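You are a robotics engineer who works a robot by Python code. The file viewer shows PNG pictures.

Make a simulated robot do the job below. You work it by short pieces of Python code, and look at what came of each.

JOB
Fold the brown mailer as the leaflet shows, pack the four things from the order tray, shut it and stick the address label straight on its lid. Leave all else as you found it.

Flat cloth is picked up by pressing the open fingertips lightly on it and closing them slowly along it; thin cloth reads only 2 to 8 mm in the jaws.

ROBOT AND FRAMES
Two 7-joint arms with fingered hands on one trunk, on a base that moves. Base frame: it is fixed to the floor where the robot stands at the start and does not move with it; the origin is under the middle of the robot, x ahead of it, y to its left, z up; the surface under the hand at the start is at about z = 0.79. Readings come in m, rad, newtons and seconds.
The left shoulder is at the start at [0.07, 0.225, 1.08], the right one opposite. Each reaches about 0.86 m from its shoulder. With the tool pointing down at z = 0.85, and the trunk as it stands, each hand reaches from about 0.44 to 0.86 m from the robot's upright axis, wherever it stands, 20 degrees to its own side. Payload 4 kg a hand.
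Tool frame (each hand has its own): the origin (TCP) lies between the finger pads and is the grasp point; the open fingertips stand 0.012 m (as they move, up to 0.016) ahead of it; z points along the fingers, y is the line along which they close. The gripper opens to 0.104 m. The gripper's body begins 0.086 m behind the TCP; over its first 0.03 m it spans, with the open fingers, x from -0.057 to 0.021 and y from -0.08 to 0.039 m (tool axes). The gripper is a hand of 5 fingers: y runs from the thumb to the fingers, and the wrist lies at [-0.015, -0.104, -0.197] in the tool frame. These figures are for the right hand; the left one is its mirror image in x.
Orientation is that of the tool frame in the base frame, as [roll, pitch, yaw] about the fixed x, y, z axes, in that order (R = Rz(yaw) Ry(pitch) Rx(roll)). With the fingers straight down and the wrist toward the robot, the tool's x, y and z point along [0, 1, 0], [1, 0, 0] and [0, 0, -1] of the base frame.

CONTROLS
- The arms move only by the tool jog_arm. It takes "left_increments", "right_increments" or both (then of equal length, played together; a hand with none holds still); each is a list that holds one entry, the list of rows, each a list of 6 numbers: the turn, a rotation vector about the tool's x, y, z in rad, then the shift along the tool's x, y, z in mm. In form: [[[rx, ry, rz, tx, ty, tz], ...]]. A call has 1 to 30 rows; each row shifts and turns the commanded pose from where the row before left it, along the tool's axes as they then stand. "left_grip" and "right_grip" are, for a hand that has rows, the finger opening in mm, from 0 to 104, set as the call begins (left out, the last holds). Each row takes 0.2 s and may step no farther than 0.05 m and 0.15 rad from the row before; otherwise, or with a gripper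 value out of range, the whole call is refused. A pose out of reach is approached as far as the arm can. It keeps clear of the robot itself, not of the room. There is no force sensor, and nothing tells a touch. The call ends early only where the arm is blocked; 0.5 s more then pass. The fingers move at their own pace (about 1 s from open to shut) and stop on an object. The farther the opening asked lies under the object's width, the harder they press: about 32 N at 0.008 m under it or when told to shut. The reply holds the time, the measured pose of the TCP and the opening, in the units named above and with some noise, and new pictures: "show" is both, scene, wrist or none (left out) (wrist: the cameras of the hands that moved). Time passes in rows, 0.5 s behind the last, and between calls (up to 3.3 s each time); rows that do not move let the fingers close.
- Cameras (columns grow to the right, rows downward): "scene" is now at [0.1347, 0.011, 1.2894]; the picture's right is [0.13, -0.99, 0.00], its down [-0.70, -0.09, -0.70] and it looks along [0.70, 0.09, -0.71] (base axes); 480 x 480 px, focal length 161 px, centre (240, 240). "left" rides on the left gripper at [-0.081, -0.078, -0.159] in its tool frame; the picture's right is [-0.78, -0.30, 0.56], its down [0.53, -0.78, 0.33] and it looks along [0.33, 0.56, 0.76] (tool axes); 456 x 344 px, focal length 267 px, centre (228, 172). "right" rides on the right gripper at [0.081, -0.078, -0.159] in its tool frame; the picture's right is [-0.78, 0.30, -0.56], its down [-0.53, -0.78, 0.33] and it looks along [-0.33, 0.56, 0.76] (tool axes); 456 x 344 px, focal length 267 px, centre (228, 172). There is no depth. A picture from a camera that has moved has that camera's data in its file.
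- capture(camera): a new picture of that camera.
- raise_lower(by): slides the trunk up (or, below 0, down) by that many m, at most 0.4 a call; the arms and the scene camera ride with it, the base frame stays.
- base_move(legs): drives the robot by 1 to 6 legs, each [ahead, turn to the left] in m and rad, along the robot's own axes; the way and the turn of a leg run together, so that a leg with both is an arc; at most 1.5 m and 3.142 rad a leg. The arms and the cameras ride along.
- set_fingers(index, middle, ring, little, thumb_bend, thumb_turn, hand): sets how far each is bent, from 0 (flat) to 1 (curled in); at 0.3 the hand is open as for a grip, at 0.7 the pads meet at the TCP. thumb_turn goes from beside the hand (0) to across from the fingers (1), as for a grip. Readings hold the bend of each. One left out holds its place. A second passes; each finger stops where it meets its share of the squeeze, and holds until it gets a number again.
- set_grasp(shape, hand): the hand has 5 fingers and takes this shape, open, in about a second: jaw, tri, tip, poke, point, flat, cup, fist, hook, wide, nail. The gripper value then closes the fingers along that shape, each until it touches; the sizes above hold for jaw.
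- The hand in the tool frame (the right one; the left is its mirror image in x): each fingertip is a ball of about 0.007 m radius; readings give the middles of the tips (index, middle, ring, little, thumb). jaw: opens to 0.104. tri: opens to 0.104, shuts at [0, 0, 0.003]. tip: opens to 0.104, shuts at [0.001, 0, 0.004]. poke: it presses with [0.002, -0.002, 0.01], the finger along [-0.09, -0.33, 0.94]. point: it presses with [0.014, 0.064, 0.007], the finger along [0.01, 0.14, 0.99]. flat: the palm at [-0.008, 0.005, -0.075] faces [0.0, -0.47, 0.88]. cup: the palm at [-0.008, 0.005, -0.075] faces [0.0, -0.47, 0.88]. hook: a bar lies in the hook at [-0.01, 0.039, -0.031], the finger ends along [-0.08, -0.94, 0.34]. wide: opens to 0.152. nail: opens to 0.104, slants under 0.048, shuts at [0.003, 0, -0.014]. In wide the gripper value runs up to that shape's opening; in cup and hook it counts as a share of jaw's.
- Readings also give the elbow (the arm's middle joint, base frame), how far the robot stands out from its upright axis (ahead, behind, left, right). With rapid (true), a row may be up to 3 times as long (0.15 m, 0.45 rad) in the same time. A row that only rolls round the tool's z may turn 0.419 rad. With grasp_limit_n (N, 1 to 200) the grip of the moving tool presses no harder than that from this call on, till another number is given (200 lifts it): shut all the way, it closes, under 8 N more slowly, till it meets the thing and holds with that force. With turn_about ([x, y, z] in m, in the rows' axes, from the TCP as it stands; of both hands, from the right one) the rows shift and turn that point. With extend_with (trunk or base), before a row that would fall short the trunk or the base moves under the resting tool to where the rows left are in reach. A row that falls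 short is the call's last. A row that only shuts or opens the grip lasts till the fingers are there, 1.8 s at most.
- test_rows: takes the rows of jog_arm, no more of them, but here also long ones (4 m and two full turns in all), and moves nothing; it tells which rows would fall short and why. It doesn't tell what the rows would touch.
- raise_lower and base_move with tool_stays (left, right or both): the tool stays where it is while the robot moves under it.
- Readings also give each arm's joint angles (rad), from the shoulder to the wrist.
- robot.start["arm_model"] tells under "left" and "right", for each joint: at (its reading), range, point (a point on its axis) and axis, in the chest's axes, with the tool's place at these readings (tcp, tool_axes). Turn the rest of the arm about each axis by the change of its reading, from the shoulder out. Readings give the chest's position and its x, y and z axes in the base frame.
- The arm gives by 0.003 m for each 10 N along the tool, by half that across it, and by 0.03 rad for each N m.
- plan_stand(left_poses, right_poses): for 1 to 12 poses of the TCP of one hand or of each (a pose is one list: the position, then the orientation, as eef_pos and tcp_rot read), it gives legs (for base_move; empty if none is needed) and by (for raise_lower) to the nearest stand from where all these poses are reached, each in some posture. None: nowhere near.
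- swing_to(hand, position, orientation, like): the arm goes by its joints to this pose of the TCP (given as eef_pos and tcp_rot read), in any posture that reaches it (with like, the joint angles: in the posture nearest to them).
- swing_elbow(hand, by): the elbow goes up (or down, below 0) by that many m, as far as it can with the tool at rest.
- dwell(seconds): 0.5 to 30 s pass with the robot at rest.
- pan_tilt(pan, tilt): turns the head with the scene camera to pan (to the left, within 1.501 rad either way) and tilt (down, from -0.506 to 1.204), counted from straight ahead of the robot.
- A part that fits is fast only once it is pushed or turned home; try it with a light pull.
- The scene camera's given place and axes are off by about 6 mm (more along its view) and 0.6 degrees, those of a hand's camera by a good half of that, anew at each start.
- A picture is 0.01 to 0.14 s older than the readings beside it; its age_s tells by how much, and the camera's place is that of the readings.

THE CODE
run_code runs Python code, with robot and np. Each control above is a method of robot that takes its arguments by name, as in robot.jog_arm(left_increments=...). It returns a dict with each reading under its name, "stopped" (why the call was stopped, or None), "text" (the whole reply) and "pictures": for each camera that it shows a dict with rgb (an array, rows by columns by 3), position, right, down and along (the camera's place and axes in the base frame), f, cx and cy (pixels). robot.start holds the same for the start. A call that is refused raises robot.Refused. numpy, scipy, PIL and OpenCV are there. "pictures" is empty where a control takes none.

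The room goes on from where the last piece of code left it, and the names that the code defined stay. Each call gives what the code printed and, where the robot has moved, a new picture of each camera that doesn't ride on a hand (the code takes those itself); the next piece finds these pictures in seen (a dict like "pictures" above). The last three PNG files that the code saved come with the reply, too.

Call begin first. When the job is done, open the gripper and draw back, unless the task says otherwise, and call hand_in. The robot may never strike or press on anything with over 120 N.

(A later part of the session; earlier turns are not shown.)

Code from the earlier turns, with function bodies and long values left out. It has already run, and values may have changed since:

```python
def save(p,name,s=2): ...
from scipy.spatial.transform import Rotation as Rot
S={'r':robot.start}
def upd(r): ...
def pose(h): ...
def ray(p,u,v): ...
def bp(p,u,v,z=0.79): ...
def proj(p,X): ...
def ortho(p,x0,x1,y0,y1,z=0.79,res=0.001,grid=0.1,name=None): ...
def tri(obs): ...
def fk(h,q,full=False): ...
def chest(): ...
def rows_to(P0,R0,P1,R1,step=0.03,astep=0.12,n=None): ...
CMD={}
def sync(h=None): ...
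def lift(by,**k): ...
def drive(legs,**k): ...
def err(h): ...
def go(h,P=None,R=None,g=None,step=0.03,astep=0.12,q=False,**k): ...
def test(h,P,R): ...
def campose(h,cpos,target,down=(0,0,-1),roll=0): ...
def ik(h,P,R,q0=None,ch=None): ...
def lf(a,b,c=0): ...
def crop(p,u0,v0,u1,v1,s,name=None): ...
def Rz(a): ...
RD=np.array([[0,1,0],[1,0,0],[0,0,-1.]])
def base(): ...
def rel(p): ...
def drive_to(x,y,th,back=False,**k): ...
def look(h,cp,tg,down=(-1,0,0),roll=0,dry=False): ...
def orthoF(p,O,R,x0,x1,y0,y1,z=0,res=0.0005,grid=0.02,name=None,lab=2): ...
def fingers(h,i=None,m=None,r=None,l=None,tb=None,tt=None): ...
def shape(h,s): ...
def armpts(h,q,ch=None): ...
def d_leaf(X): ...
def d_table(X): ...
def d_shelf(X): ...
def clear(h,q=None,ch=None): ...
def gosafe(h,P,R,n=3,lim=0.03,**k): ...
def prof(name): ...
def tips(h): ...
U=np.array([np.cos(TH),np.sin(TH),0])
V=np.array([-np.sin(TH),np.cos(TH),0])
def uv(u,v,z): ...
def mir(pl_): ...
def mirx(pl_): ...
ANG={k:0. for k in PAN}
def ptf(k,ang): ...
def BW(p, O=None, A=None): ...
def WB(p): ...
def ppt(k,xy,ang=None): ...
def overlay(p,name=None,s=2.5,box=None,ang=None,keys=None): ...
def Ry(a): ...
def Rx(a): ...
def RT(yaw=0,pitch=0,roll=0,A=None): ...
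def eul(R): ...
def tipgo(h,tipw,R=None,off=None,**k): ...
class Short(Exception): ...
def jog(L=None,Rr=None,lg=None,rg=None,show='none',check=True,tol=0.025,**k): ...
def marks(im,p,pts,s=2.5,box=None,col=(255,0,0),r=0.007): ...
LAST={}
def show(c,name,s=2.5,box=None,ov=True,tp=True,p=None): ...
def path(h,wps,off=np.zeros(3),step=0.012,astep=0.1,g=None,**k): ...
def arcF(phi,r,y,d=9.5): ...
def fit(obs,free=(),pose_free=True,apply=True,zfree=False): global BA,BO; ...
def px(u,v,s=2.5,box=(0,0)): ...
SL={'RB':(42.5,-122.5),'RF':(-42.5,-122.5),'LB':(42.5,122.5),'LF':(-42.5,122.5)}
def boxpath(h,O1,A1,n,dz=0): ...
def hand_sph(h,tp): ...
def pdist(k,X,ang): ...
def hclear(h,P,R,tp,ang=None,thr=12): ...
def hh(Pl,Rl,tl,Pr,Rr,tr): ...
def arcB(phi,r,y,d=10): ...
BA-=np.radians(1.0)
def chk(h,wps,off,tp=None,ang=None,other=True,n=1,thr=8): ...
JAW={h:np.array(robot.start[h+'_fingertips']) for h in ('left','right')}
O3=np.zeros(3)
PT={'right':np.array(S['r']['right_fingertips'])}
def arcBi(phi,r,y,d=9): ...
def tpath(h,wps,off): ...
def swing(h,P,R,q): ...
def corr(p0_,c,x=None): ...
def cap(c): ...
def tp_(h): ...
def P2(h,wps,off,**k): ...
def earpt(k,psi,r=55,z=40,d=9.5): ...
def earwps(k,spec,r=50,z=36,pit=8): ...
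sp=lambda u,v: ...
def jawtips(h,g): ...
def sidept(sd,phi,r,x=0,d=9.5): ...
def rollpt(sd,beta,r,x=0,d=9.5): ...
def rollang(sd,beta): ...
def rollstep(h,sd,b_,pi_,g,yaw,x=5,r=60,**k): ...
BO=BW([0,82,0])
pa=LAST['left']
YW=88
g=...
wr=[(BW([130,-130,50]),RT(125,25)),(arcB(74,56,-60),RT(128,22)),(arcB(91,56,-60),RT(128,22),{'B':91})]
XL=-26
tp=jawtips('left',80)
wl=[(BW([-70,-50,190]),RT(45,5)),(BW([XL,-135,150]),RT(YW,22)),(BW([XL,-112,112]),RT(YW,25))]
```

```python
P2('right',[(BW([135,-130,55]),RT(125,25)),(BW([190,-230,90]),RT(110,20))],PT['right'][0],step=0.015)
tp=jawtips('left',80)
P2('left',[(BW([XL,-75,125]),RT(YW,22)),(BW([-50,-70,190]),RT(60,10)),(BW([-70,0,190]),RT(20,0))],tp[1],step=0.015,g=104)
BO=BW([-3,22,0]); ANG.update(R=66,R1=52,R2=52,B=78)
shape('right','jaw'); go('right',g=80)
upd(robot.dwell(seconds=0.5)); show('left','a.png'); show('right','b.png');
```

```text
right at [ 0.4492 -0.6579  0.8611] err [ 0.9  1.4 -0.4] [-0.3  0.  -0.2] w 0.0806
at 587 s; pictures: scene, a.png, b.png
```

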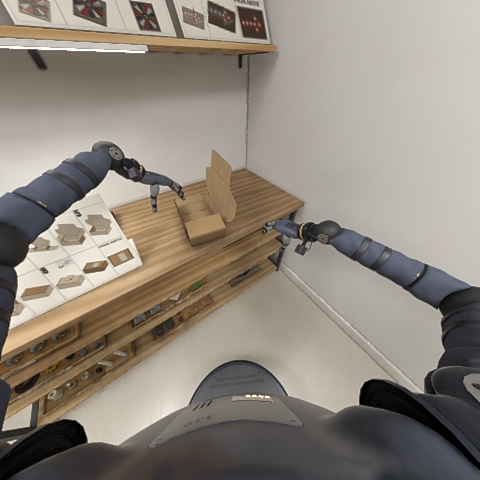

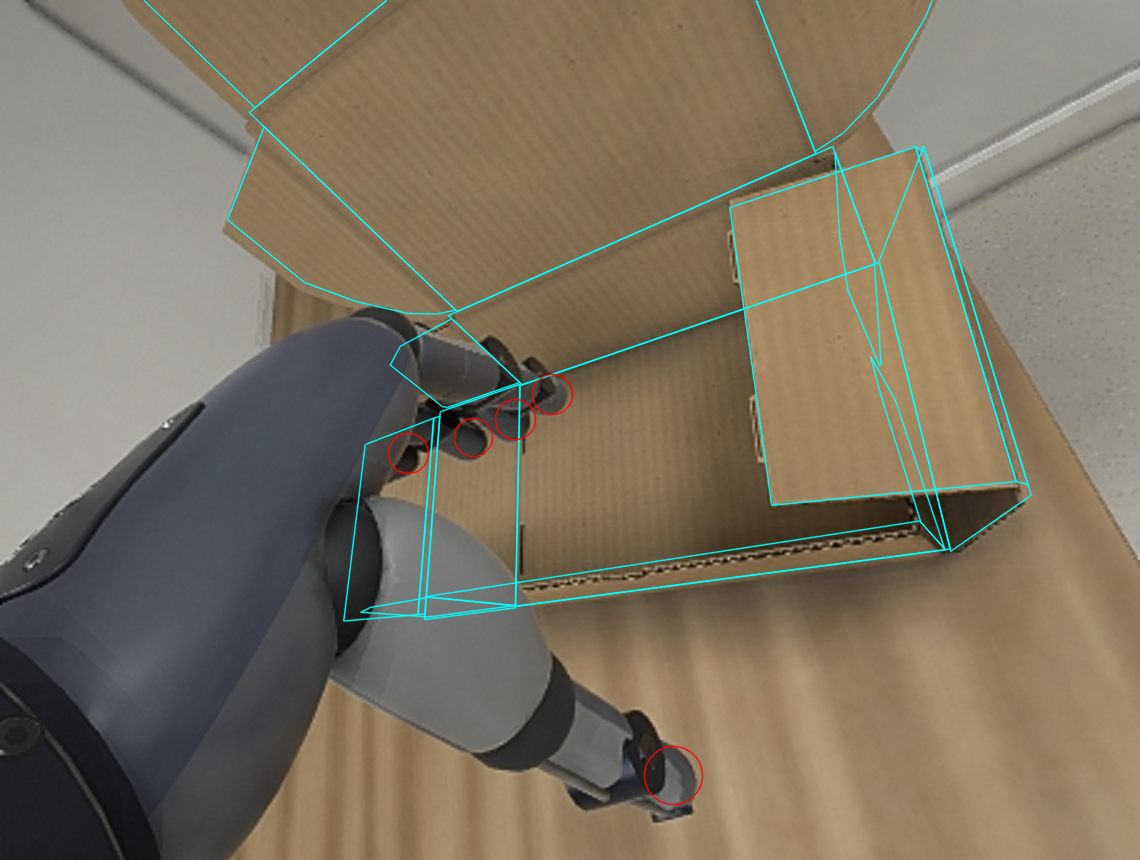

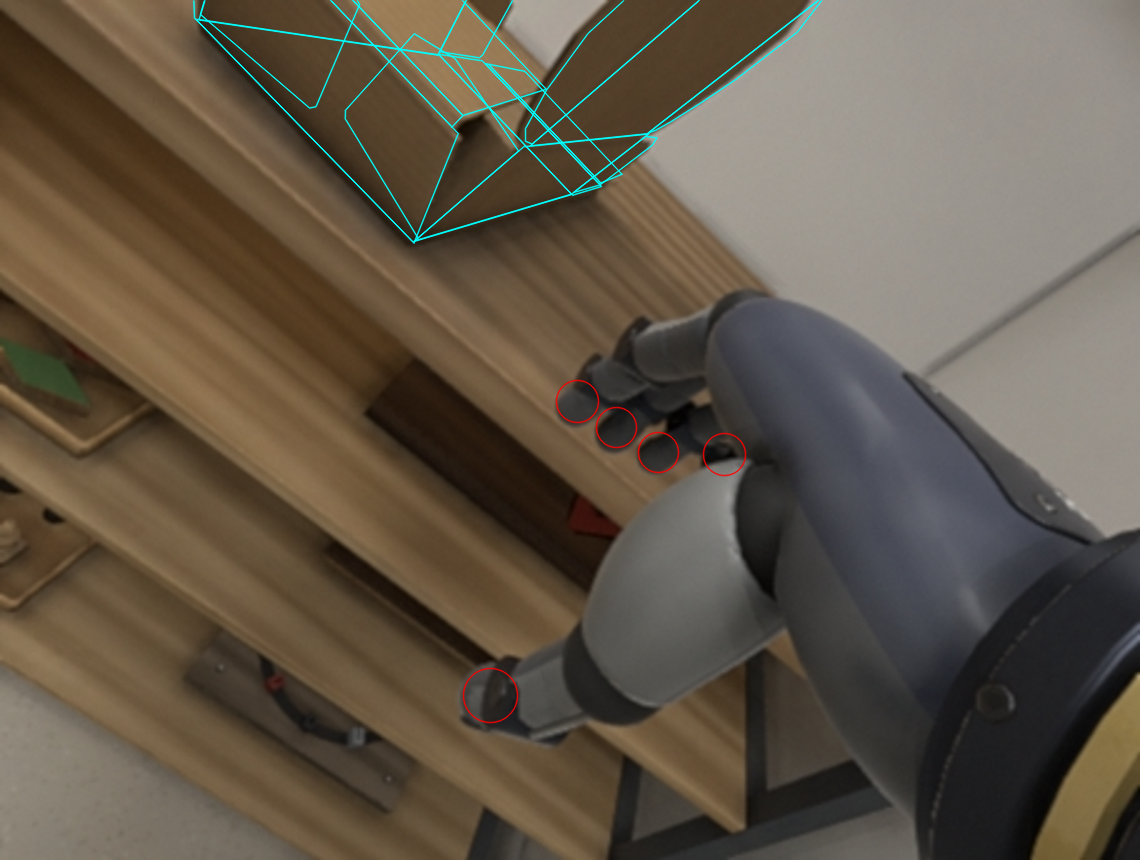

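```python
print(BO@U,BO@V,np.degrees(BA),S['r']['robot x, y, heading'],S['r']['chest position'])
tl_=JAW['left']
PS=[('left',BW([-73,-5,4]),RT(10)),('left',BW([160,20,285])-RT(15,5)@tl_[1],RT(15,5)),('left',BW([50,20,285])-RT(15,5)@tl_[1],RT(15,5)),('left',BW([-40,0,340]),RT(15,5))]
for b_,pi_,g in [(10,25,80),(-50,8,50),(-90,0,12)]:
    R=RT(90,pi_); PS.append(('right',rollpt('R',b_,60,3)-R@jawtips('right',g)[1],R))
R=RT(90,25); PS.append(('right',BW([3,-140,140])-R@jawtips('right',80)[1],R))
b,t=base()
for d,dz in [(0.12,0.05),(0.18,0.05),(0.18,0.12),(0.22,0.1)]:
    ch=(b+Rz(t)@[d,0,0]+[0,0,1.136+dz],Rz(t)); out=[]
    for h,P,R in PS:
        q,a,b_=ik(h,P,R,ch=ch); m=min(clear(h,q,ch).items(),key=lambda x:x[1][0]); out.append((h[0],round(a,3),round(q[3],1),round(q[5],1),m[0],m[1][0]))
    print(d,dz,ch[0]@U,out)
```

```text
0.5291226327764049 -0.60505844898492 -79.81474404827232 [-0.0881, -0.3732, -0.168] [-0.0868, -0.3734, 1.1426]
0.12 0.05 -0.10876549683535078 [('l', np.float64(0.0), np.float64(1.1), np.float64(-0.8), 'leaf', 0.032), ('l', np.float64(0.0), np.float64(1.0), np.float64(-1.0), 'leaf', 0.188), ('l', np.float64(0.0), np.float64(1.3), np.float64(-1.1), 'leaf', 0.16), ('l', np.float64(0.0), np.float64(1.2), np.float64(-1.2), 'leaf', 0.186), ('r', np.float64(0.0), np.float64(1.7), np.float64(-1.2), 'table', 0.125), ('r', np.float64(0.0), np.float64(1.5), np.float64(-1.3), 'table', 0.089), ('r', np.float64(0.0), np.float64(1.5), np.float64(-1.3), 'table', 0.074), ('r', np.float64(0.0), np.float64(2.1), np.float64(-1.4), 'table', 0.168)]
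0.18 0.05 -0.056817429585657615 [('l', np.float64(0.0), np.float64(1.4), np.float64(-0.7), 'leaf', 0.018), ('l', np.float64(0.0), np.float64(1.4), np.float64(-1.0), 'leaf', 0.141), ('l', np.float64(0.0), np.float64(1.6), np.float64(-1.0), 'leaf', 0.136), ('l', np.float64(0.0), np.float64(1.5), np.float64(-1.2), 'leaf', 0.155), ('r', np.float64(0.0), np.float64(1.9), np.float64(-1.3), 'table', 0.125), ('r', np.float64(0.0), np.float64(1.7), np.float64(-1.4), 'table', 0.089), ('r', np.float64(0.0), np.float64(1.7), np.float64(-1.4), 'table', 0.074), ('r', np.float64(0.0), np.float64(2.2), np.float64(-1.5), 'table', 0.168)]
0.18 0.12 -0.056817429585657615 [('l', np.float64(0.0), np.float64(1.3), np.float64(-0.6), 'leaf', 0.028), ('l', np.float64(0.0), np.float64(1.4), np.float64(-0.9), 'leaf', 0.165), ('l', np.float64(0.0), np.float64(1.6), np.float64(-0.9), 'leaf', 0.162), ('l', np.float64(0.0), np.float64(1.6), np.float64(-1.0), 'leaf', 0.186), ('r', np.float64(0.0), np.float64(1.8), np.float64(-1.1), 'table', 0.125), ('r', np.float64(0.0), np.float64(1.6), np.float64(-1.2), 'table', 0.089), ('r', np.float64(0.0), np.float64(1.6), np.float64(-1.3), 'table', 0.074), ('r', np.float64(0.0), np.float64(2.1), np.float64(-1.2), 'table', 0.168)]
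0.22 0.1 -0.022185384752528847 [('l', np.float64(0.0), np.float64(1.5), np.float64(-0.6), 'leaf', 0.017), ('l', np.float64(0.0), np.float64(1.6), np.float64(-0.9), 'leaf', 0.134), ('l', np.float64(0.0), np.float64(1.8), np.float64(-1.0), 'leaf', 0.139), ('l', np.float64(0.0), np.float64(1.8), np.float64(-1.1), 'leaf', 0.161), ('r', np.float64(0.0), np.float64(1.9), np.float64(-1.2), 'table', 0.125), ('r', np.float64(0.0), np.float64(1.8), np.float64(-1.3), 'table', 0.089), ('r', np.float64(0.0), np.float64(1.7), np.float64(-1.4), 'table', 0.074), ('r', np.float64(0.0), np.float64(2.2), np.float64(-1.3), 'table', 0.168)]
at 587 s; pictures: none, as the robot has not moved
```

```python
for bx,by,bt,bz in [(0.05,-0.50,-0.1,1.22),(0.07,-0.50,-0.2,1.22),(0.09,-0.52,-0.1,1.22)]:
    ch=(np.array([bx,by,bz]),Rz(bt)); out=[]
    for h,P,R in PS:
        q,a,b_=ik(h,P,R,ch=ch); m=min(clear(h,q,ch).items(),key=lambda x:x[1][0]); out.append((h[0],float(round(a,3)),float(round(q[3],1)),m[0],m[1][0]))
    print(bx,by,bt,ch[0]@U,ch[0]@V,out)
b,t=base()
go('right',rel([0.52,-0.22,0.96]),Rz(t+0.3)@RD)
lift(0.22)
print(tips('left')[:,2].min(),tips('right')[:,2].min(),clear('left'),clear('right'))
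drive_to(0.07,-0.50,-0.12); print(clear('left'),clear('right'),WB(tips('left')),WB(tips('right')))
```

```text
0.05 -0.5 -0.1 -0.127421924186313 -0.4860695971120365 [('l', 0.0, 1.0, 'table', 0.052), ('l', 0.0, 1.2, 'leaf', 0.208), ('l', 0.0, 1.4, 'leaf', 0.182), ('l', 0.0, 1.3, 'shelf', 0.199), ('r', 0.0, 1.6, 'table', 0.125), ('r', 0.0, 1.4, 'table', 0.089), ('r', 0.0, 1.3, 'table', 0.074), ('r', 0.0, 1.9, 'table', 0.168)]
0.07 -0.5 -0.2 -0.10867628439647518 -0.49304103805847277 [('l', 0.0, 1.3, 'leaf', 0.047), ('l', 0.0, 1.4, 'leaf', 0.181), ('l', 0.0, 1.6, 'leaf', 0.173), ('l', 0.0, 1.5, 'leaf', 0.197), ('r', 0.0, 1.5, 'table', 0.125), ('r', 0.0, 1.3, 'table', 0.089), ('r', 0.0, 1.3, 'table', 0.074), ('r', 0.0, 1.8, 'table', 0.168)]
0.09 -0.52 -0.1 -0.09690208555307368 -0.518758118794747 [('l', 0.0, 1.2, 'leaf', 0.049), ('l', 0.0, 1.4, 'leaf', 0.186), ('l', 0.0, 1.6, 'leaf', 0.175), ('l', 0.0, 1.5, 'shelf', 0.199), ('r', 0.0, 1.6, 'table', 0.125), ('r', 0.0, 1.4, 'table', 0.089), ('r', 0.0, 1.4, 'table', 0.074), ('r', 0.0, 1.9, 'table', 0.168)]
right at [ 0.3897 -0.677   0.96  ] err [1.9 0.1 0. ] [ 0.2  0.2 -0.1] w 0.0806
1.1998019639398048 1.1748442210888619 {'leaf': (0.253, 'hand'), 'table': (0.46, 'hand'), 'shelf': (0.236, 'hand'), 'rwall': (0.719, 'hand'), 'bwall': (0.448, 'hand')} {'leaf': (0.664, 'cam'), 'table': (0.499, 'hand'), 'shelf': (0.637, 'hand'), 'rwall': (0.302, 'upper'), 'bwall': (0.849, 'hand')}
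base [0.0723, -0.5006, -0.129]
{'leaf': (0.291, 'fore'), 'table': (0.46, 'hand'), 'shelf': (0.131, 'hand'), 'rwall': (0.576, 'hand'), 'bwall': (0.34, 'hand')} {'leaf': (0.693, 'cam'), 'table': (0.453, 'hand'), 'shelf': (0.518, 'hand'), 'rwall': (0.128, 'upper'), 'bwall': (0.728, 'hand')} [[ 67.9096 100.7051 409.0506]
 [ 62.5918 116.7915 408.5538]
 [ 57.5719 131.5949 412.8563]
 [ 48.2171 143.9664 430.3462]
 [-43.6969  59.9884 410.7429]] [[ 362.7357 -170.6311  382.7524]
 [ 380.138  -170.0932  382.7042]
 [ 396.1243 -171.1482  386.0528]
 [ 411.2868 -168.3928  401.8967]
 [ 368.6965 -265.0524  383.7272]]
at 599 s; pictures: scene
```

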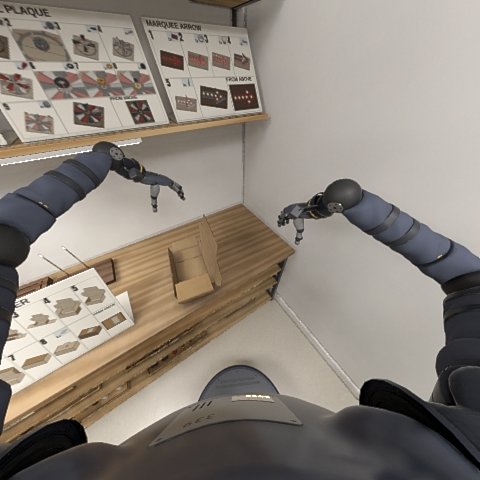

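```python
go('left',BW([-80,-10,370]),RT(12)); go('right',BW([130,-230,300]),RT(100,10))
lift(-0.16)
go('left',BW([-80,-20,150]),RT(12)); upd(robot.dwell(seconds=0.5)); print(clear('left'),clear('right'))
upd(robot.pan_tilt(pan=0.05,tilt=0.75))
show('left','a.png'); SB=(140,110,360,330); show('scene','b.png',s=4,box=SB);
```

```text
left at [ 0.6822 -0.3068  1.1612] err [-0.7 -1.1 -1.8] [ 0.2 -0.3  0. ] w 0.0964
right at [ 0.5037 -0.5521  1.0927] err [ 0.2 -0.8 -0.3] [-0.1  0.4  0.1] w 0.0806
left at [ 0.6727 -0.3093  0.9418] err [-0.3 -1.8 -1.2] [-0.3  0.1  0. ] w 0.0964
{'leaf': (0.09, 'fore'), 'table': (0.196, 'hand'), 'shelf': (0.294, 'fore'), 'rwall': (0.682, 'hand'), 'bwall': (0.422, 'fore')} {'leaf': (0.457, 'hand'), 'table': (0.212, 'hand'), 'shelf': (0.598, 'hand'), 'rwall': (0.209, 'upper'), 'bwall': (0.709, 'hand')}
at 611 s; pictures: scene, a.png, b.png
```

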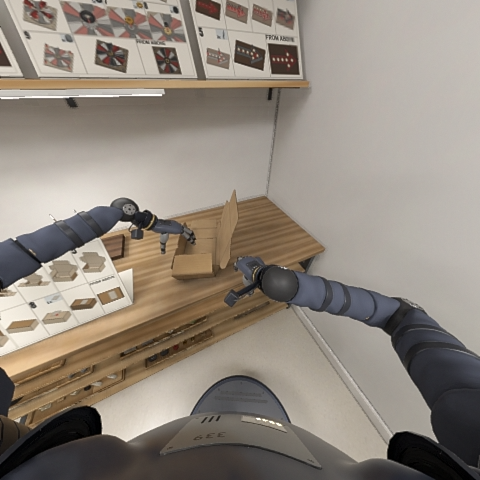

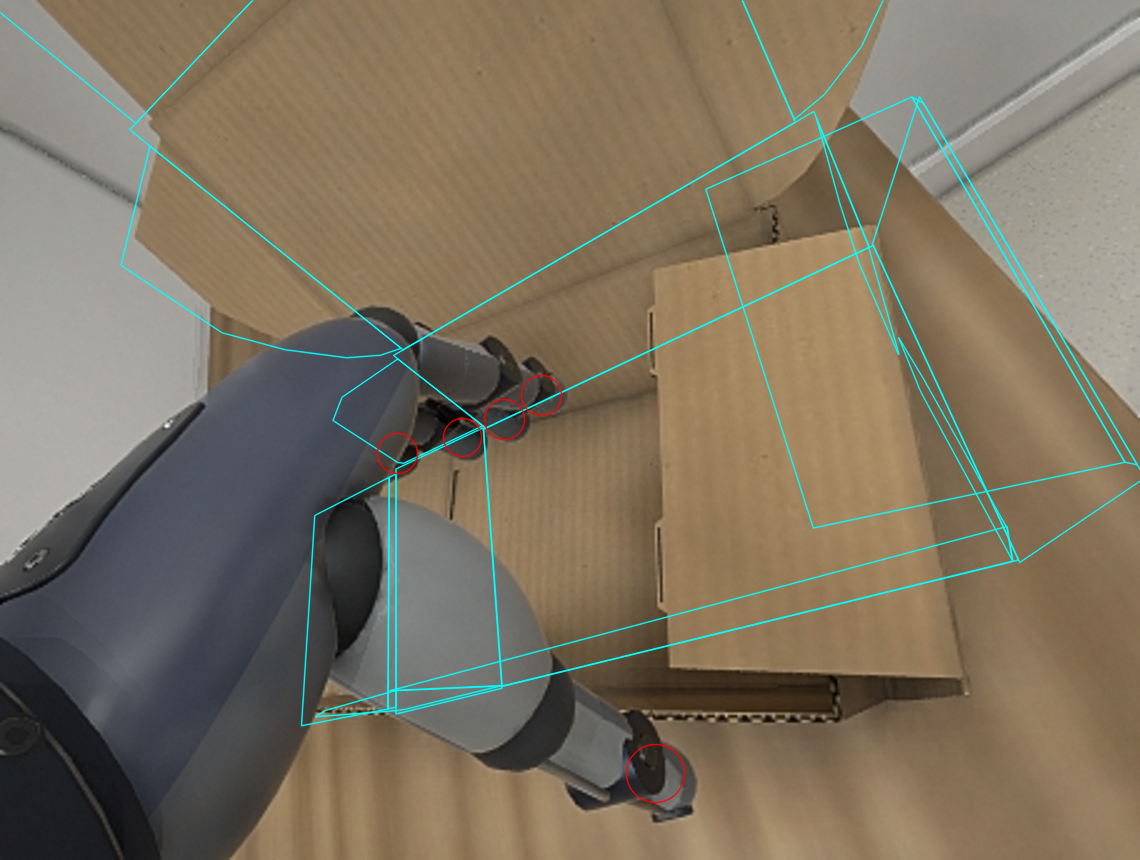

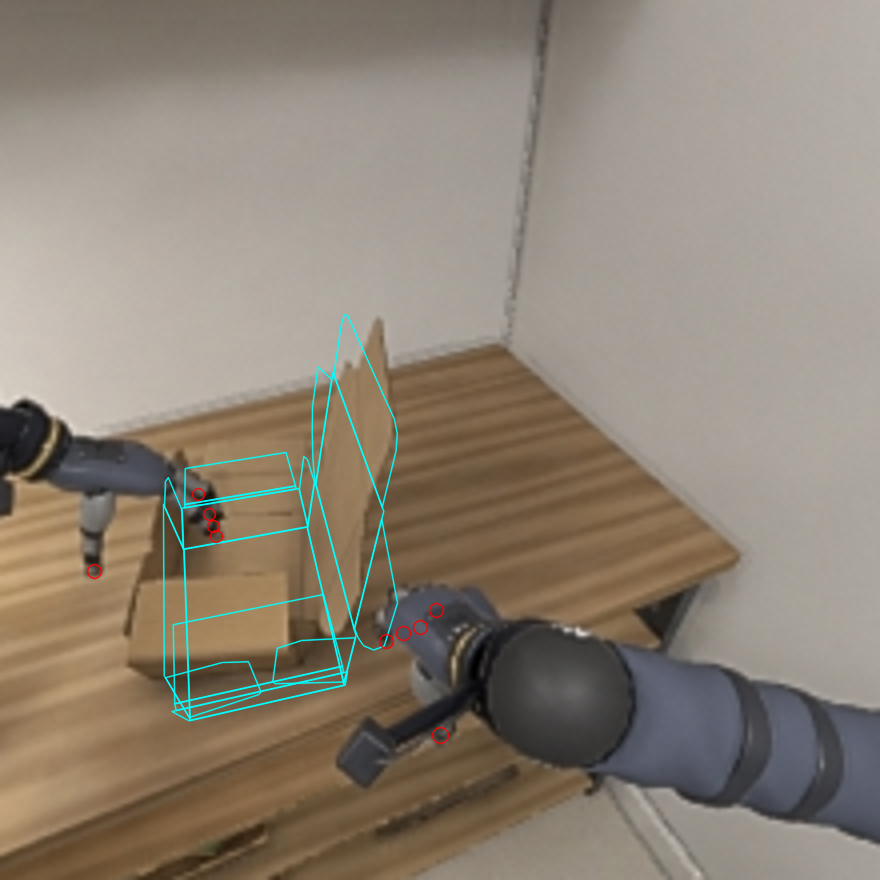

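```python
pa=LAST['left']; BA-=np.radians(12); BO=BW([-15,40,0])
fit([(pa,'base',SL['LB'],px(455,497)),(pa,'base',((80.5,0),(80.5,100)),px(620,396)),
 (pa,'F',(-165.5,-126,-1.5),px(838,718)),(pa,'F',((-165.5,-100,-1.5),(-165.5,100,-1.5)),px(350,712)),(pa,'lid',(326,118),px(150,121)),(pa,'WL',(291,192),px(135,236)),(pa,'R2',(76,-301,-3),px(655,269)),(pa,'R2',(-76,-301,-3),px(670,667)),(pa,'R',(-83,-211,-3),px(969,694)),(pa,'B',(165.5,-126,-1.5),px(773,207))],free=['F','B','R','R2'])
print(BO@U,BO@V,np.degrees(BA)); print(hclear('right',*pose('right'),tp_('right'),thr=40))
show('left','a.png',p=pa); show('scene','b.png',s=4,box=SB);
```

```text
shift [ 0.4 12.5  2.  -0. ] {'F': np.float64(85.1), 'B': np.float64(70.5), 'R': np.float64(65.7), 'R2': np.float64(50.2)} res [-1.3 -1.1  0.9 -1.   0.7 -0.9 -2.4 -1.4 -0.6 -1.2 -2.6  2.8 -3.6 -0.2  5.2 -0.3  0.  -2.9]
0.5765518991815334 -0.5946698885102366 -89.77786566291933
{'WR': (19, 'idx')}
at 613 s; pictures: a.png, b.png
```

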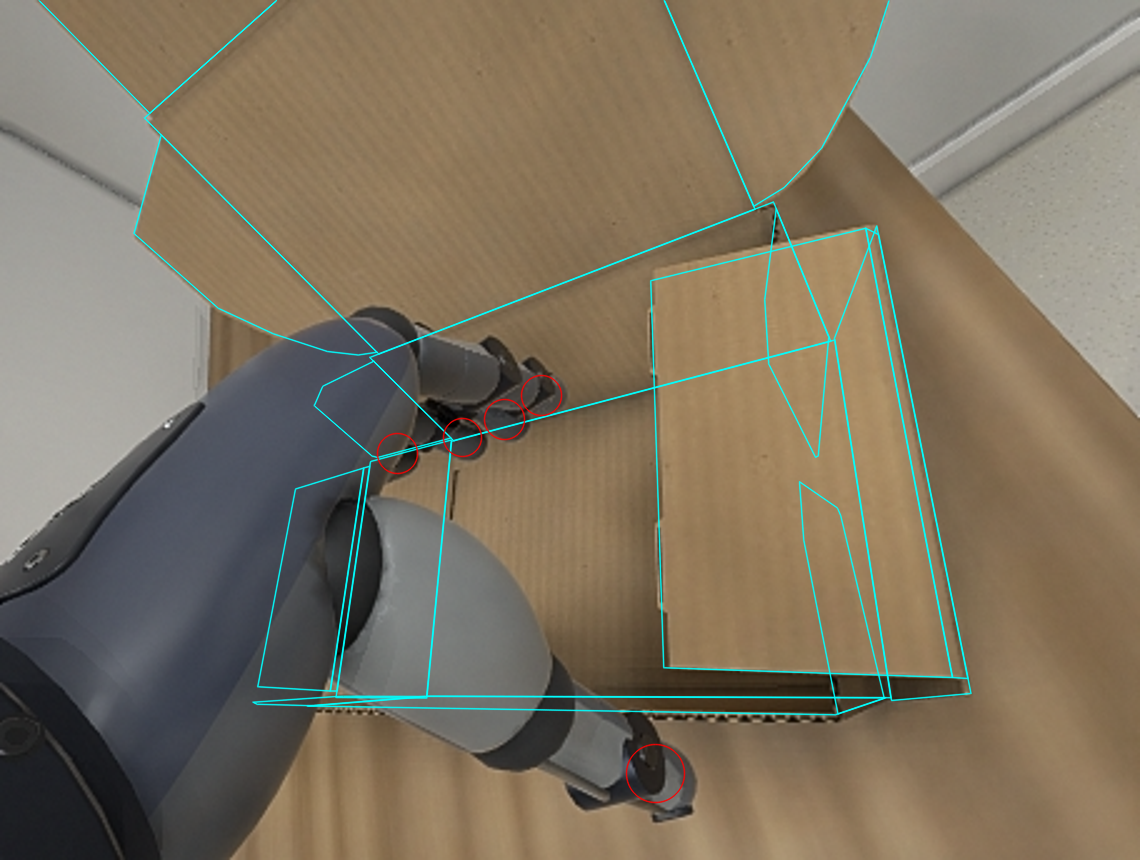

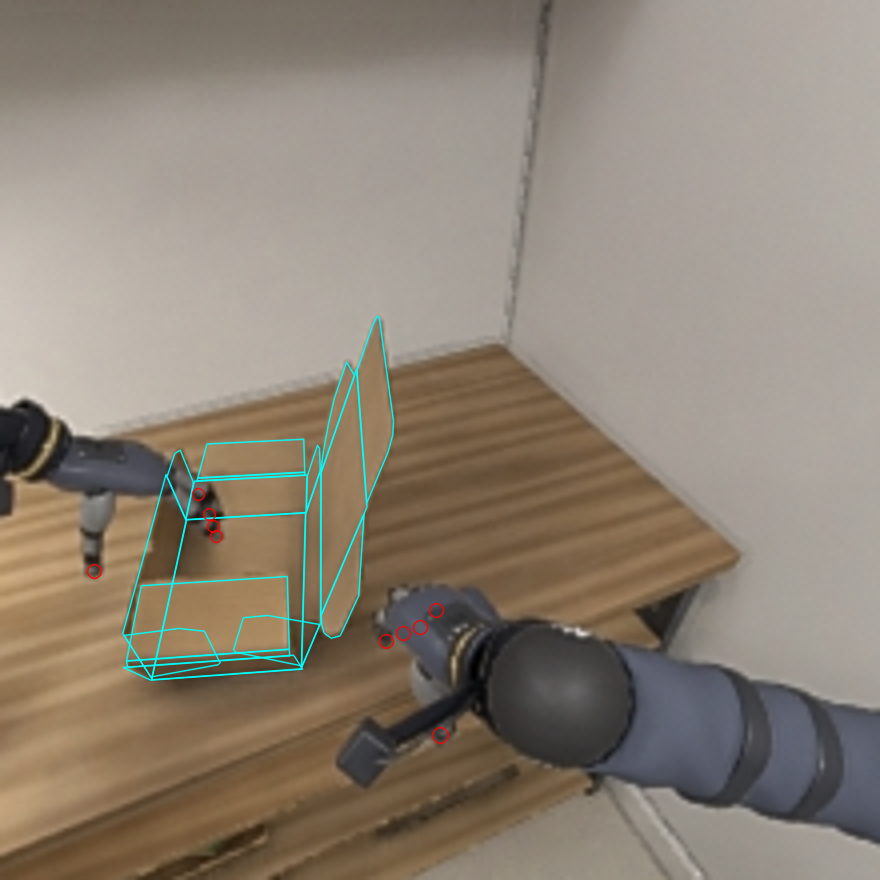

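```python
def safe(h,wps,off=O3,tp=None,thr=6,ang=None,n=6,ignore=()):
    """dense clearance check along the path; raises if the hand would touch the blank or the other hand"""
    tp=tp_(h) if tp is None else tp; P0,R0=CMD[h]; o='left' if h=='right' else 'right'
    for i,w_ in enumerate(wps):
        X,R=w_[:2]; R=R0 if R is None else R; P=np.array(X)-R@off; rv=Rot.from_matrix(R0.T@R).as_rotvec()
        m=int(max(2,np.linalg.norm(P-P0)/0.015,np.linalg.norm(rv)/0.08))
        for s in np.linspace(0,1,m+1)[1:]:
            Ps=P0+(P-P0)*s; Rs=R0@Rot.from_rotvec(rv*s).as_matrix()
            c={k:v for k,v in hclear(h,Ps,Rs,tp,ang,thr).items() if k not in ignore}
            args=(Ps,Rs,tp,*pose(o),tp_(o)) if h=='left' else (*pose(o),tp_(o),Ps,Rs,tp)
            d=hh(*args)
            if c or d[0]<15: raise Short('leg %d s=%.2f %s %s'%(i,s,c,d))
        P0,R0=P,R
def SP(h,wps,off=O3,step=0.025,tp=None,thr=6,ignore=(),**k):
    safe(h,wps,off,tp,thr,ignore=ignore); return P2(h,wps,off,step=step,**k)
SP('right',[(BW([260,-330,180]),RT(115,10))])
go('left',g=50)
SP('left',[(BW([-87,0,130]),RT(5)),(BW([-87,0,58]),None)],tp=jawtips('left',50),step=0.015); print(clear('left'))
go('left',g=0,grasp_limit_n=32); upd(robot.dwell(seconds=1.0)); print(S['r']['left_gripper_width'])
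O1=uv(0.505,-0.665,0.793); A1=np.radians(-64)
w=boxpath('left',O1,A1,14); P2('left',w,O3,step=0.02); BO,BA=O1.copy(),A1; upd(robot.dwell(seconds=0.5))
go('left',g=50); go('left',CMD['left'][0]+[0,0,0.08],g=104); upd(robot.dwell(seconds=0.5))
show('left','a.png'); show('scene','b.png',s=4,box=SB);
```

```text
Traceback (most recent call last):
  File "code86", line 16, in SP
    safe(h,wps,off,tp,thr,ignore=ignore); return P2(h,wps,off,step=step,**k)
                                                 ~~^^^^^^^^^^^^^^^^^^^^^^^^^
  File "code55", line 2, in P2
    def P2(h,wps,off,**k): return path(h,[w_[:2] for w_ in wps],off,**k)
                                  ~~~~^^^^^^^^^^^^^^^^^^^^^^^^^^^^^^^^^^
  File "code28", line 8, in path
    r=jog(L=rows,lg=g,**k) if h=='left' else jog(Rr=rows,rg=g,**k)
                                             ~~~^^^^^^^^^^^^^^^^^^
  File "code25", line 11, in jog
    if 'fall short' in tx: raise Short(tx.split('\n')[0])
                           ^^^^^^^^^^^^^^^^^^^^^^^^^^^^^^
Short: right hand would fall short: row 4, 5 (row 4: joint 4 at its end (1 is at the shoulder); short by 0.016 m and 0.017 rad; the last pose is in reach with the trunk moved by 0.1 m; with extend_with the robot looks for a place from which the rows are in reach)
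at 615 s; pictures: scene
```

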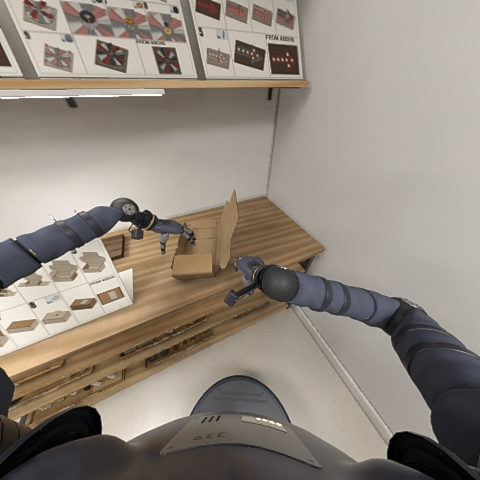

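```python
SP('right',[(uv(0.30,-0.93,0.87),RT(40,10,A=0))]); print(clear('right'))
go('left',g=50)
SP('left',[(BW([-87,0,130]),RT(5)),(BW([-87,0,58]),None)],tp=jawtips('left',50),step=0.015); print(clear('left'))
go('left',g=0,grasp_limit_n=32); upd(robot.dwell(seconds=1.0)); print(S['r']['left_gripper_width'])
O1=uv(0.505,-0.655,0.793); A1=np.radians(-64)
w=boxpath('left',O1,A1,14); P2('left',w,O3,step=0.02); BO,BA=O1.copy(),A1; upd(robot.dwell(seconds=0.5))
go('left',g=50); go('left',CMD['left'][0]+[0,0,0.08]); go('left',g=104); upd(robot.dwell(seconds=0.5))
show('left','a.png'); show('scene','b.png',s=4,box=SB);
```

```text
{'leaf': (0.655, 'cam'), 'table': (0.145, 'hand'), 'shelf': (0.616, 'hand'), 'rwall': (0.133, 'upper'), 'bwall': (0.684, 'hand')}
left at [ 0.6729 -0.3093  0.9419] err [-0.1 -1.8 -1.1] [-0.2 -0.   0. ] w 0.0492
{'leaf': (0.033, 'fore'), 'table': (0.106, 'hand'), 'shelf': (0.304, 'fore'), 'rwall': (0.686, 'hand'), 'bwall': (0.308, 'fore')}
left at [ 0.7467 -0.2704  0.8504] err [-0.6 -1.  -0.6] [-0.3 -0.1 -0.3] w 0.0
0.0
max u 0.881, v from -0.853 to -0.469
left at [ 0.6629 -0.3619  0.851 ] err [-0.6 -2.2 -0. ] [-0.3  0.2 -0.3] w 0.0488
left at [ 0.6628 -0.3617  0.9297] err [-0.7 -2.  -1.3] [-0.2  0.1 -0.3] w 0.0491
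left at [ 0.6628 -0.3618  0.9296] err [-0.7 -2.1 -1.4] [-0.3  0.2 -0.3] w 0.0966
at 641 s; pictures: scene, a.png, b.png
```

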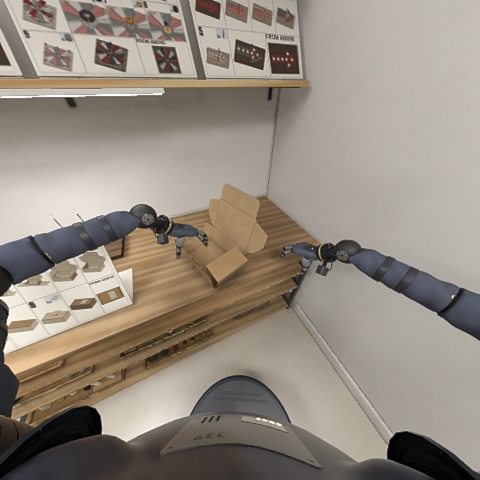

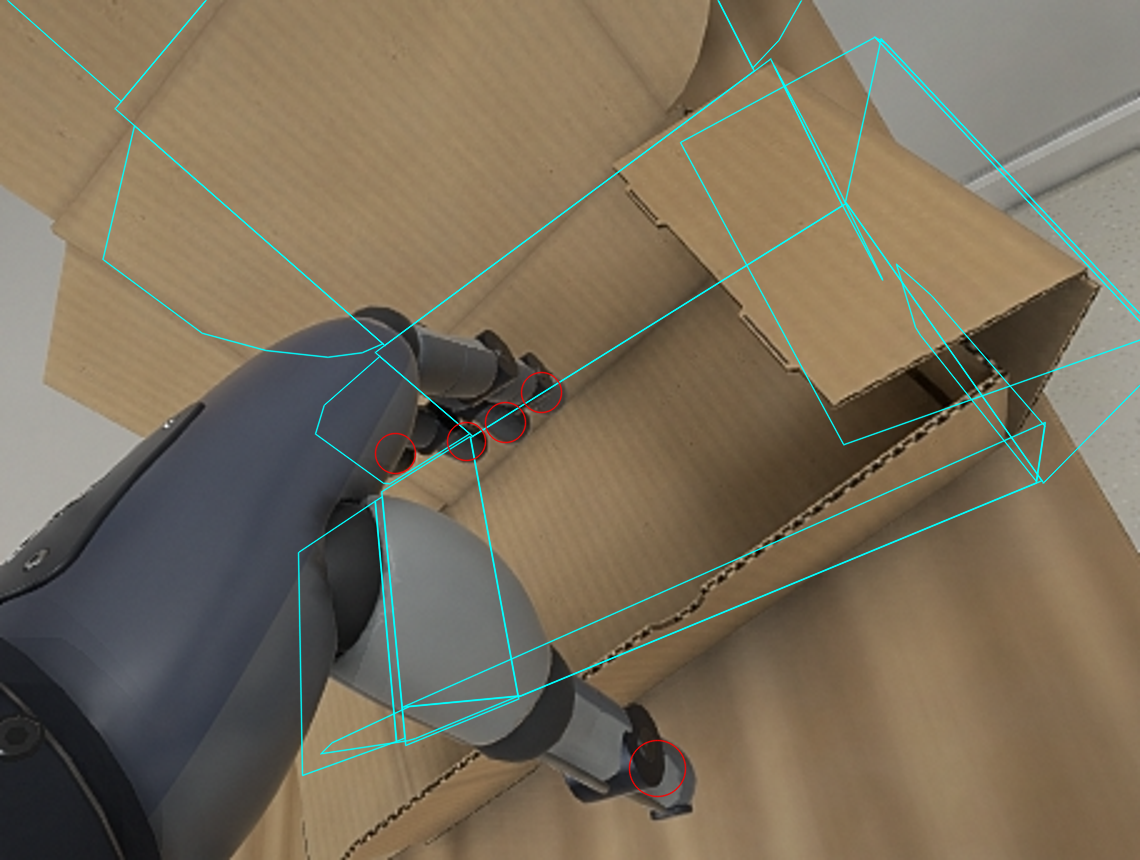

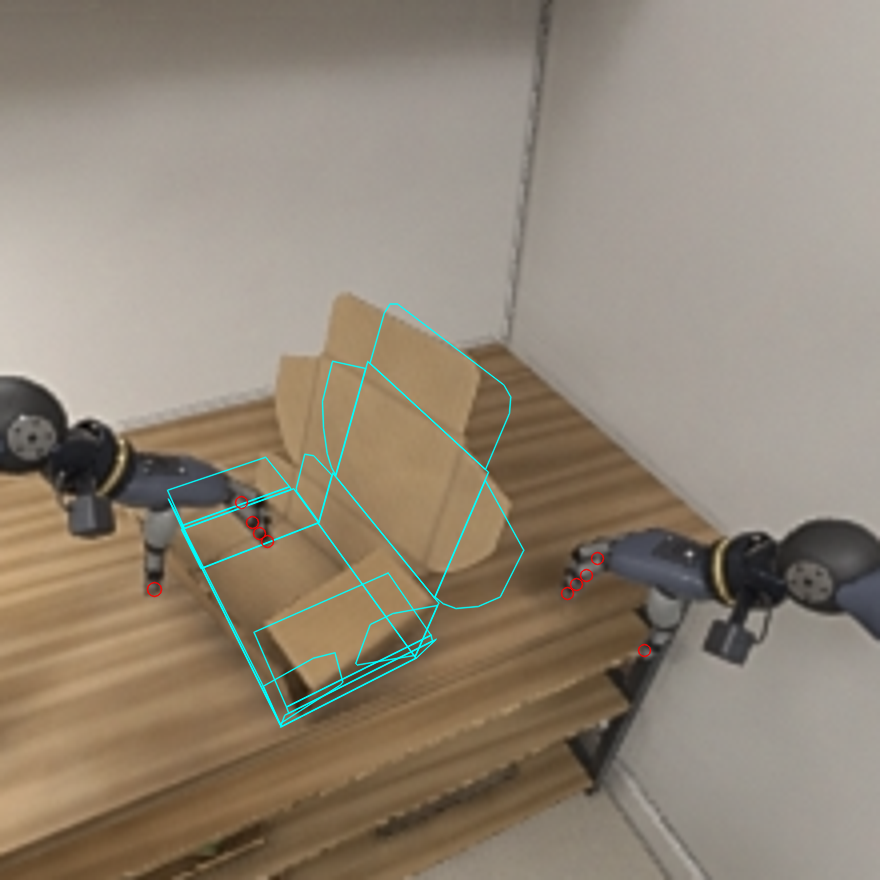

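```python
pa=LAST['left']; BA+=np.radians(12); BO=BW([0,35,0])
fit([(pa,'base',((80.5,0),(80.5,100)),px(600,372)),(pa,'base',((80.5,0),(80.5,100)),px(450,503)),(pa,'base',(-82,-128,-3),px(1007,438)),(pa,'base',((-83,0,-3),(-83,100,-3)),px(700,652)),
 (pa,'F',(-165.5,-126,-1.5),px(1006,374)),(pa,'F',((-165.5,-100,-1.5),(-165.5,100,-1.5)),px(600,665)),(pa,'lid',(326,118),px(51,229)),(pa,'WL',(291,192),px(44,382)),(pa,'R2',(76,-301,-3),px(613,166)),(pa,'R2',(-76,-301,-3),px(834,403)),(pa,'R',(-83,-211,-3),px(1100,288)),(pa,'B',(165.5,-126,-1.5),px(686,108))],free=['F','B','R','R2'])
print(BO@U,BO@V,np.degrees(BA))
chk('left',[(BW([-73,0,60]),RT(0)),(BW([-73,0,4]),None)],O3)
chk('left',[(BW([-60,10,330]),RT(5,5)),(BW([215,10,345]),None),(BW([215,10,275]),None),(BW([50,10,290]),None,{'B':91,'lid':9})],JAW['left'][1])
tp=jawtips('right',80)
wr=[(BW([60,-250,110]),RT(100,15)),(BW([0,-170,135]),RT(90,22)),(BW([0,-112,112]),RT(90,25))]
chk('right',wr,tp[1],tp); print(tpath('right',wr+[(rollpt('R',-30,60,0),RT(90,14))],tp[1]))
```

```text
shift [-16.6  -6.3  -0.1   0. ] {'F': np.float64(85.2), 'B': np.float64(70.6), 'R': np.float64(64.6), 'R2': np.float64(47.0)} res [ 0.4  0.2 -0.5  2.2  1.4 -0.1  0.1  0.  -2.3 -1.7 -1.2 -1.2 -2.4 -0.6 -3.1  1.3  4.7 -2.8 -3.7 -2.6]
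0.5206547186724038 -0.6445287867610308 -52.12051003569134
0 [-73.  -0.  60.] {}   
1 [-73.  -0.   4.] {'base': (-7, 'mid'), 'F': (1, 'thumb'), 'table': (-4, 'mid')}   
0 [-60.  10. 330.] {}   
1 [215.  10. 345.] {}   
2 [215.  10. 275.] {'T': (1, 'ring')}   
3 [ 50.  10. 290.] {'T': (-9, 'idx')}   
0 [  60. -250.  110.] {}   
1 [  -0. -170.  135.] {}   
2 [  -0. -112.  112.] {'R2': (6, 'mid')}   
every row is in reach
at 643 s; pictures: scene
```

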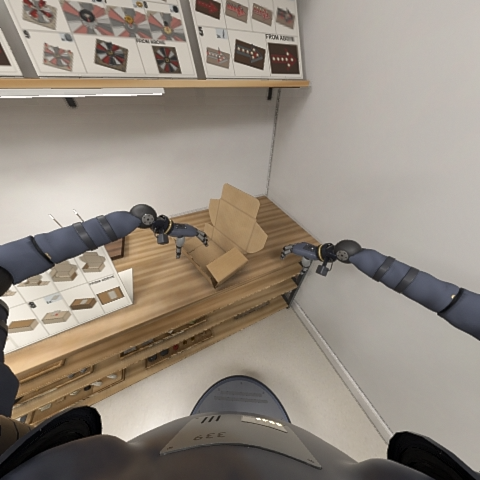

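```python
SP('left',[(BW([-73,5,100]),RT(0)),(BW([-73,5,20]),None)],thr=-3,step=0.015); P2('left',[(BW([-73,5,4]),None)],O3,step=0.008); print(err('left'),clear('left'))
tp=tp_('right')
wr=[(BW([190,-190,60]),RT(125,25)),(BW([140,-100,50]),RT(135,25)),(arcB(62,56,-60),RT(140,25))]
chk('right',wr+[(arcB(91,56,-60),RT(140,25),{'B':91})],tp[0]); 
SP('right',wr,tp[0],thr=2,step=0.02); P2('right',[(arcB(91,56,-60),None)],tp[0],step=0.006); upd(robot.dwell(seconds=0.5))
P2('right',[(arcB(70,56,-60),None)],tp[0],step=0.004); ANG['B']=80
SP('right',[(BW([150,-130,55]),RT(130,25)),(BW([150,-240,70]),RT(110,20)),(BW([20,-240,120]),RT(92,20)),(BW([0,-170,135]),RT(90,22)),(BW([0,-112,114]),RT(90,25))],tp[1],thr=2,step=0.02)
show('left','a.png'); show('right','b.png');
```

```text
(array([ 0.2, -1.9,  5.5]), array([-1. , -0.7,  0.3])) {'leaf': (0.096, 'fore'), 'table': (0.059, 'hand'), 'shelf': (0.427, 'fore'), 'rwall': (0.634, 'hand'), 'bwall': (0.448, 'hand')}
0 [ 190. -190.   60.] {}   
1 [ 140. -100.   50.] {'table': (7, 'thumb')} IK 0.007 0.04  
2 [117. -60.  45.] {'B': (7, 'idx'), 'lid': (6, 'idx'), 'table': (2, 'thumb')} IK 0.022 0.12  
3 [ 91. -60.  56.] {'B': (0, 'idx'), 'lid': (8, 'idx')} IK 0.012 0.07  
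Traceback (most recent call last):
  File "code89", line 6, in <module>
    SP('right',wr,tp[0],thr=2,step=0.02); P2('right',[(arcB(91,56,-60),None)],tp[0],step=0.006); upd(robot.dwell(seconds=0.5))
    ~~^^^^^^^^^^^^^^^^^^^^^^^^^^^^^^^^^^
  File "code86", line 16, in SP
    safe(h,wps,off,tp,thr,ignore=ignore); return P2(h,wps,off,step=step,**k)
    ~~~~^^^^^^^^^^^^^^^^^^^^^^^^^^^^^^^^
  File "code86", line 13, in safe
    if c or d[0]<15: raise Short('leg %d s=%.2f %s %s'%(i,s,c,d))
                     ^^^^^^^^^^^^^^^^^^^^^^^^^^^^^^^^^^^^^^^^^^^^
Short: leg 2 s=1.00 {'table': (2, 'thumb')} (133, 'idx', 'idx')
at 648 s; pictures: scene
```

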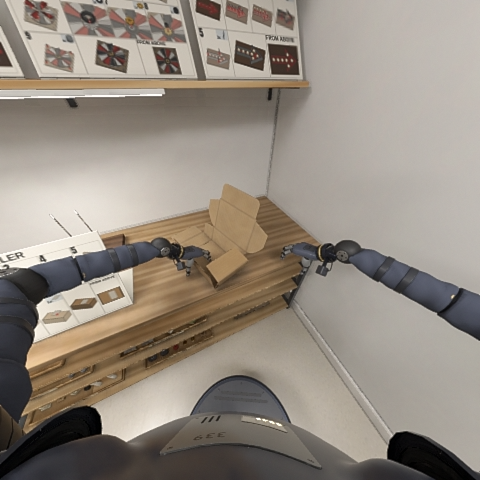

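```python
shape('right','point'); upd(robot.dwell(seconds=1.0)); pt=tp_('right')
wr=[(BW([170,-190,55]),RT(108,28)),(BW([140,-125,42]),RT(112,28)),(arcB(60,54,-105),RT(115,28))]
chk('right',wr+[(arcB(91,54,-105),RT(118,28),{'B':91})],pt[0]); print(tpath('right',wr+[(arcB(91,54,-105),RT(118,28))],pt[0]))
SP('right',wr,pt[0],thr=2,step=0.02); P2('right',[(arcB(91,54,-105),RT(118,28))],pt[0],step=0.006); upd(robot.dwell(seconds=0.5))
P2('right',[(arcB(70,54,-105),RT(116,28))],pt[0],step=0.004); ANG['B']=80
SP('right',[(BW([150,-150,50]),RT(112,28)),(BW([140,-250,70]),RT(105,22))],pt[0],thr=2,step=0.02)
shape('right','jaw'); go('right',g=80); upd(robot.dwell(seconds=1.0)); tp=tp_('right')
SP('right',[(BW([20,-240,125]),RT(92,20)),(BW([0,-170,135]),RT(90,22)),(BW([0,-112,116]),RT(90,25))],tp[1],thr=2,step=0.02)
show('left','a.png'); show('right','b.png');
```

```text
0 [ 170. -190.   55.] {}   
1 [ 140. -125.   42.] {}  ('table', (0.044, 'hand')) 
2 [ 118. -105.   42.] {}  ('table', (0.044, 'hand')) 
3 [  91. -105.   54.] {'B': (0, 'idx')}   
every row is in reach
right at [ 0.5787 -0.7409  0.8402] err [0.7 0.2 0.3] [ 0.  -0.3 -0.1] w 0.0791
at 671 s; pictures: scene, a.png, b.png
```

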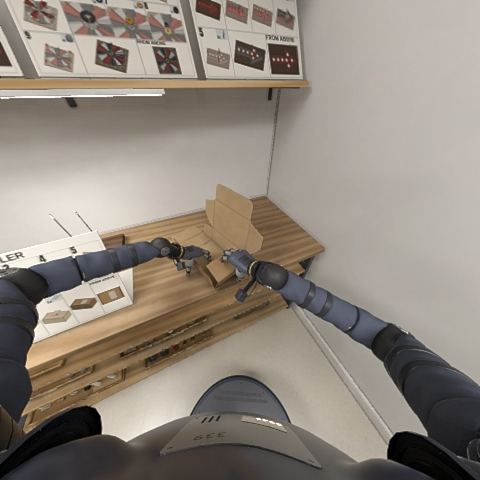

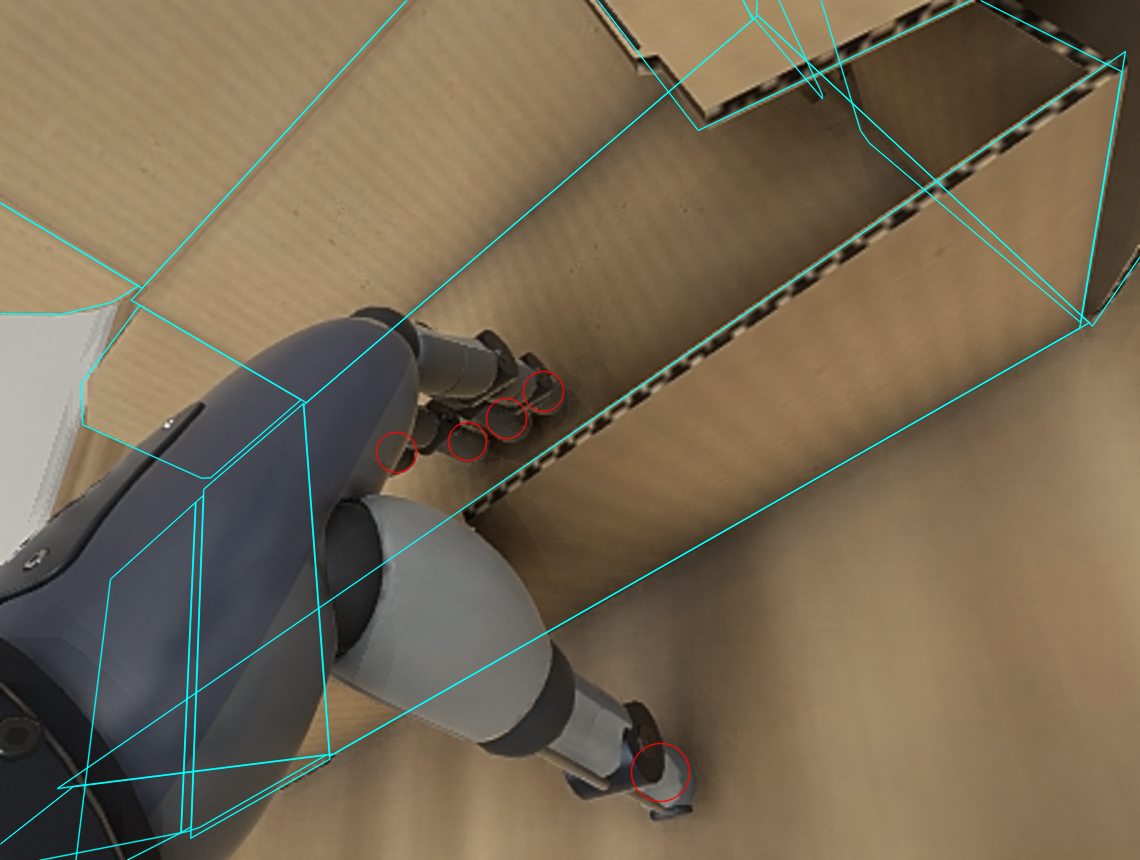

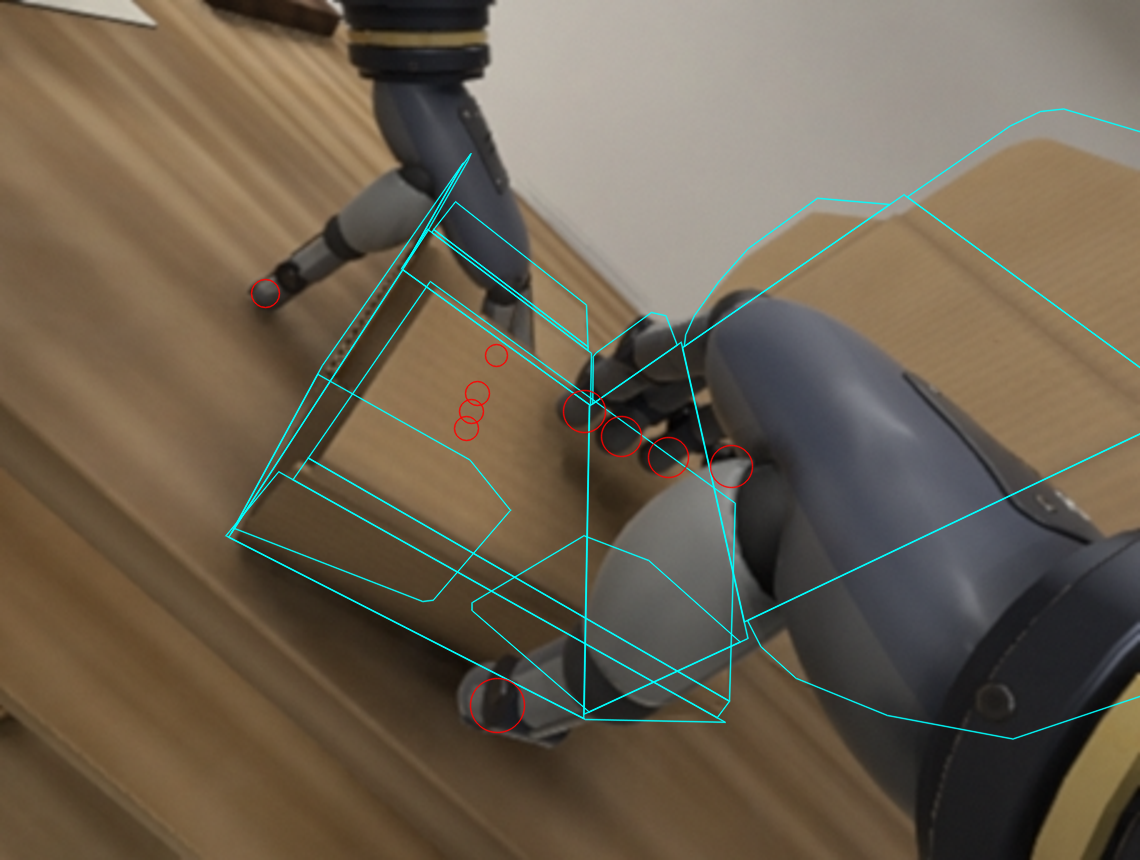

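```python
show('scene','a.png',3.5,SB); show('left','b.png',2); show('right','c.png',2)
print(WB(tips('left')).round(),WB(tips('right')).round(),err('left'),err('right'))
```

```text
[[ -11.   -1.    8.]
 [ -11.   16.    8.]
 [ -11.   32.   10.]
 [ -14.   47.   30.]
 [-130.    4.    6.]] [[ -15. -114.  116.]
 [   1. -113.  115.]
 [  18. -114.  120.]
 [  33. -120.  134.]
 [  -9. -199.   77.]] (array([ 1.7, -2.4,  5.9]), array([-0.8, -0.9, -0.1])) (array([-0.3, -1.8, -0.6]), array([-0.3, -0.2,  0.1]))
at 671 s; pictures: a.png, b.png, c.png
```

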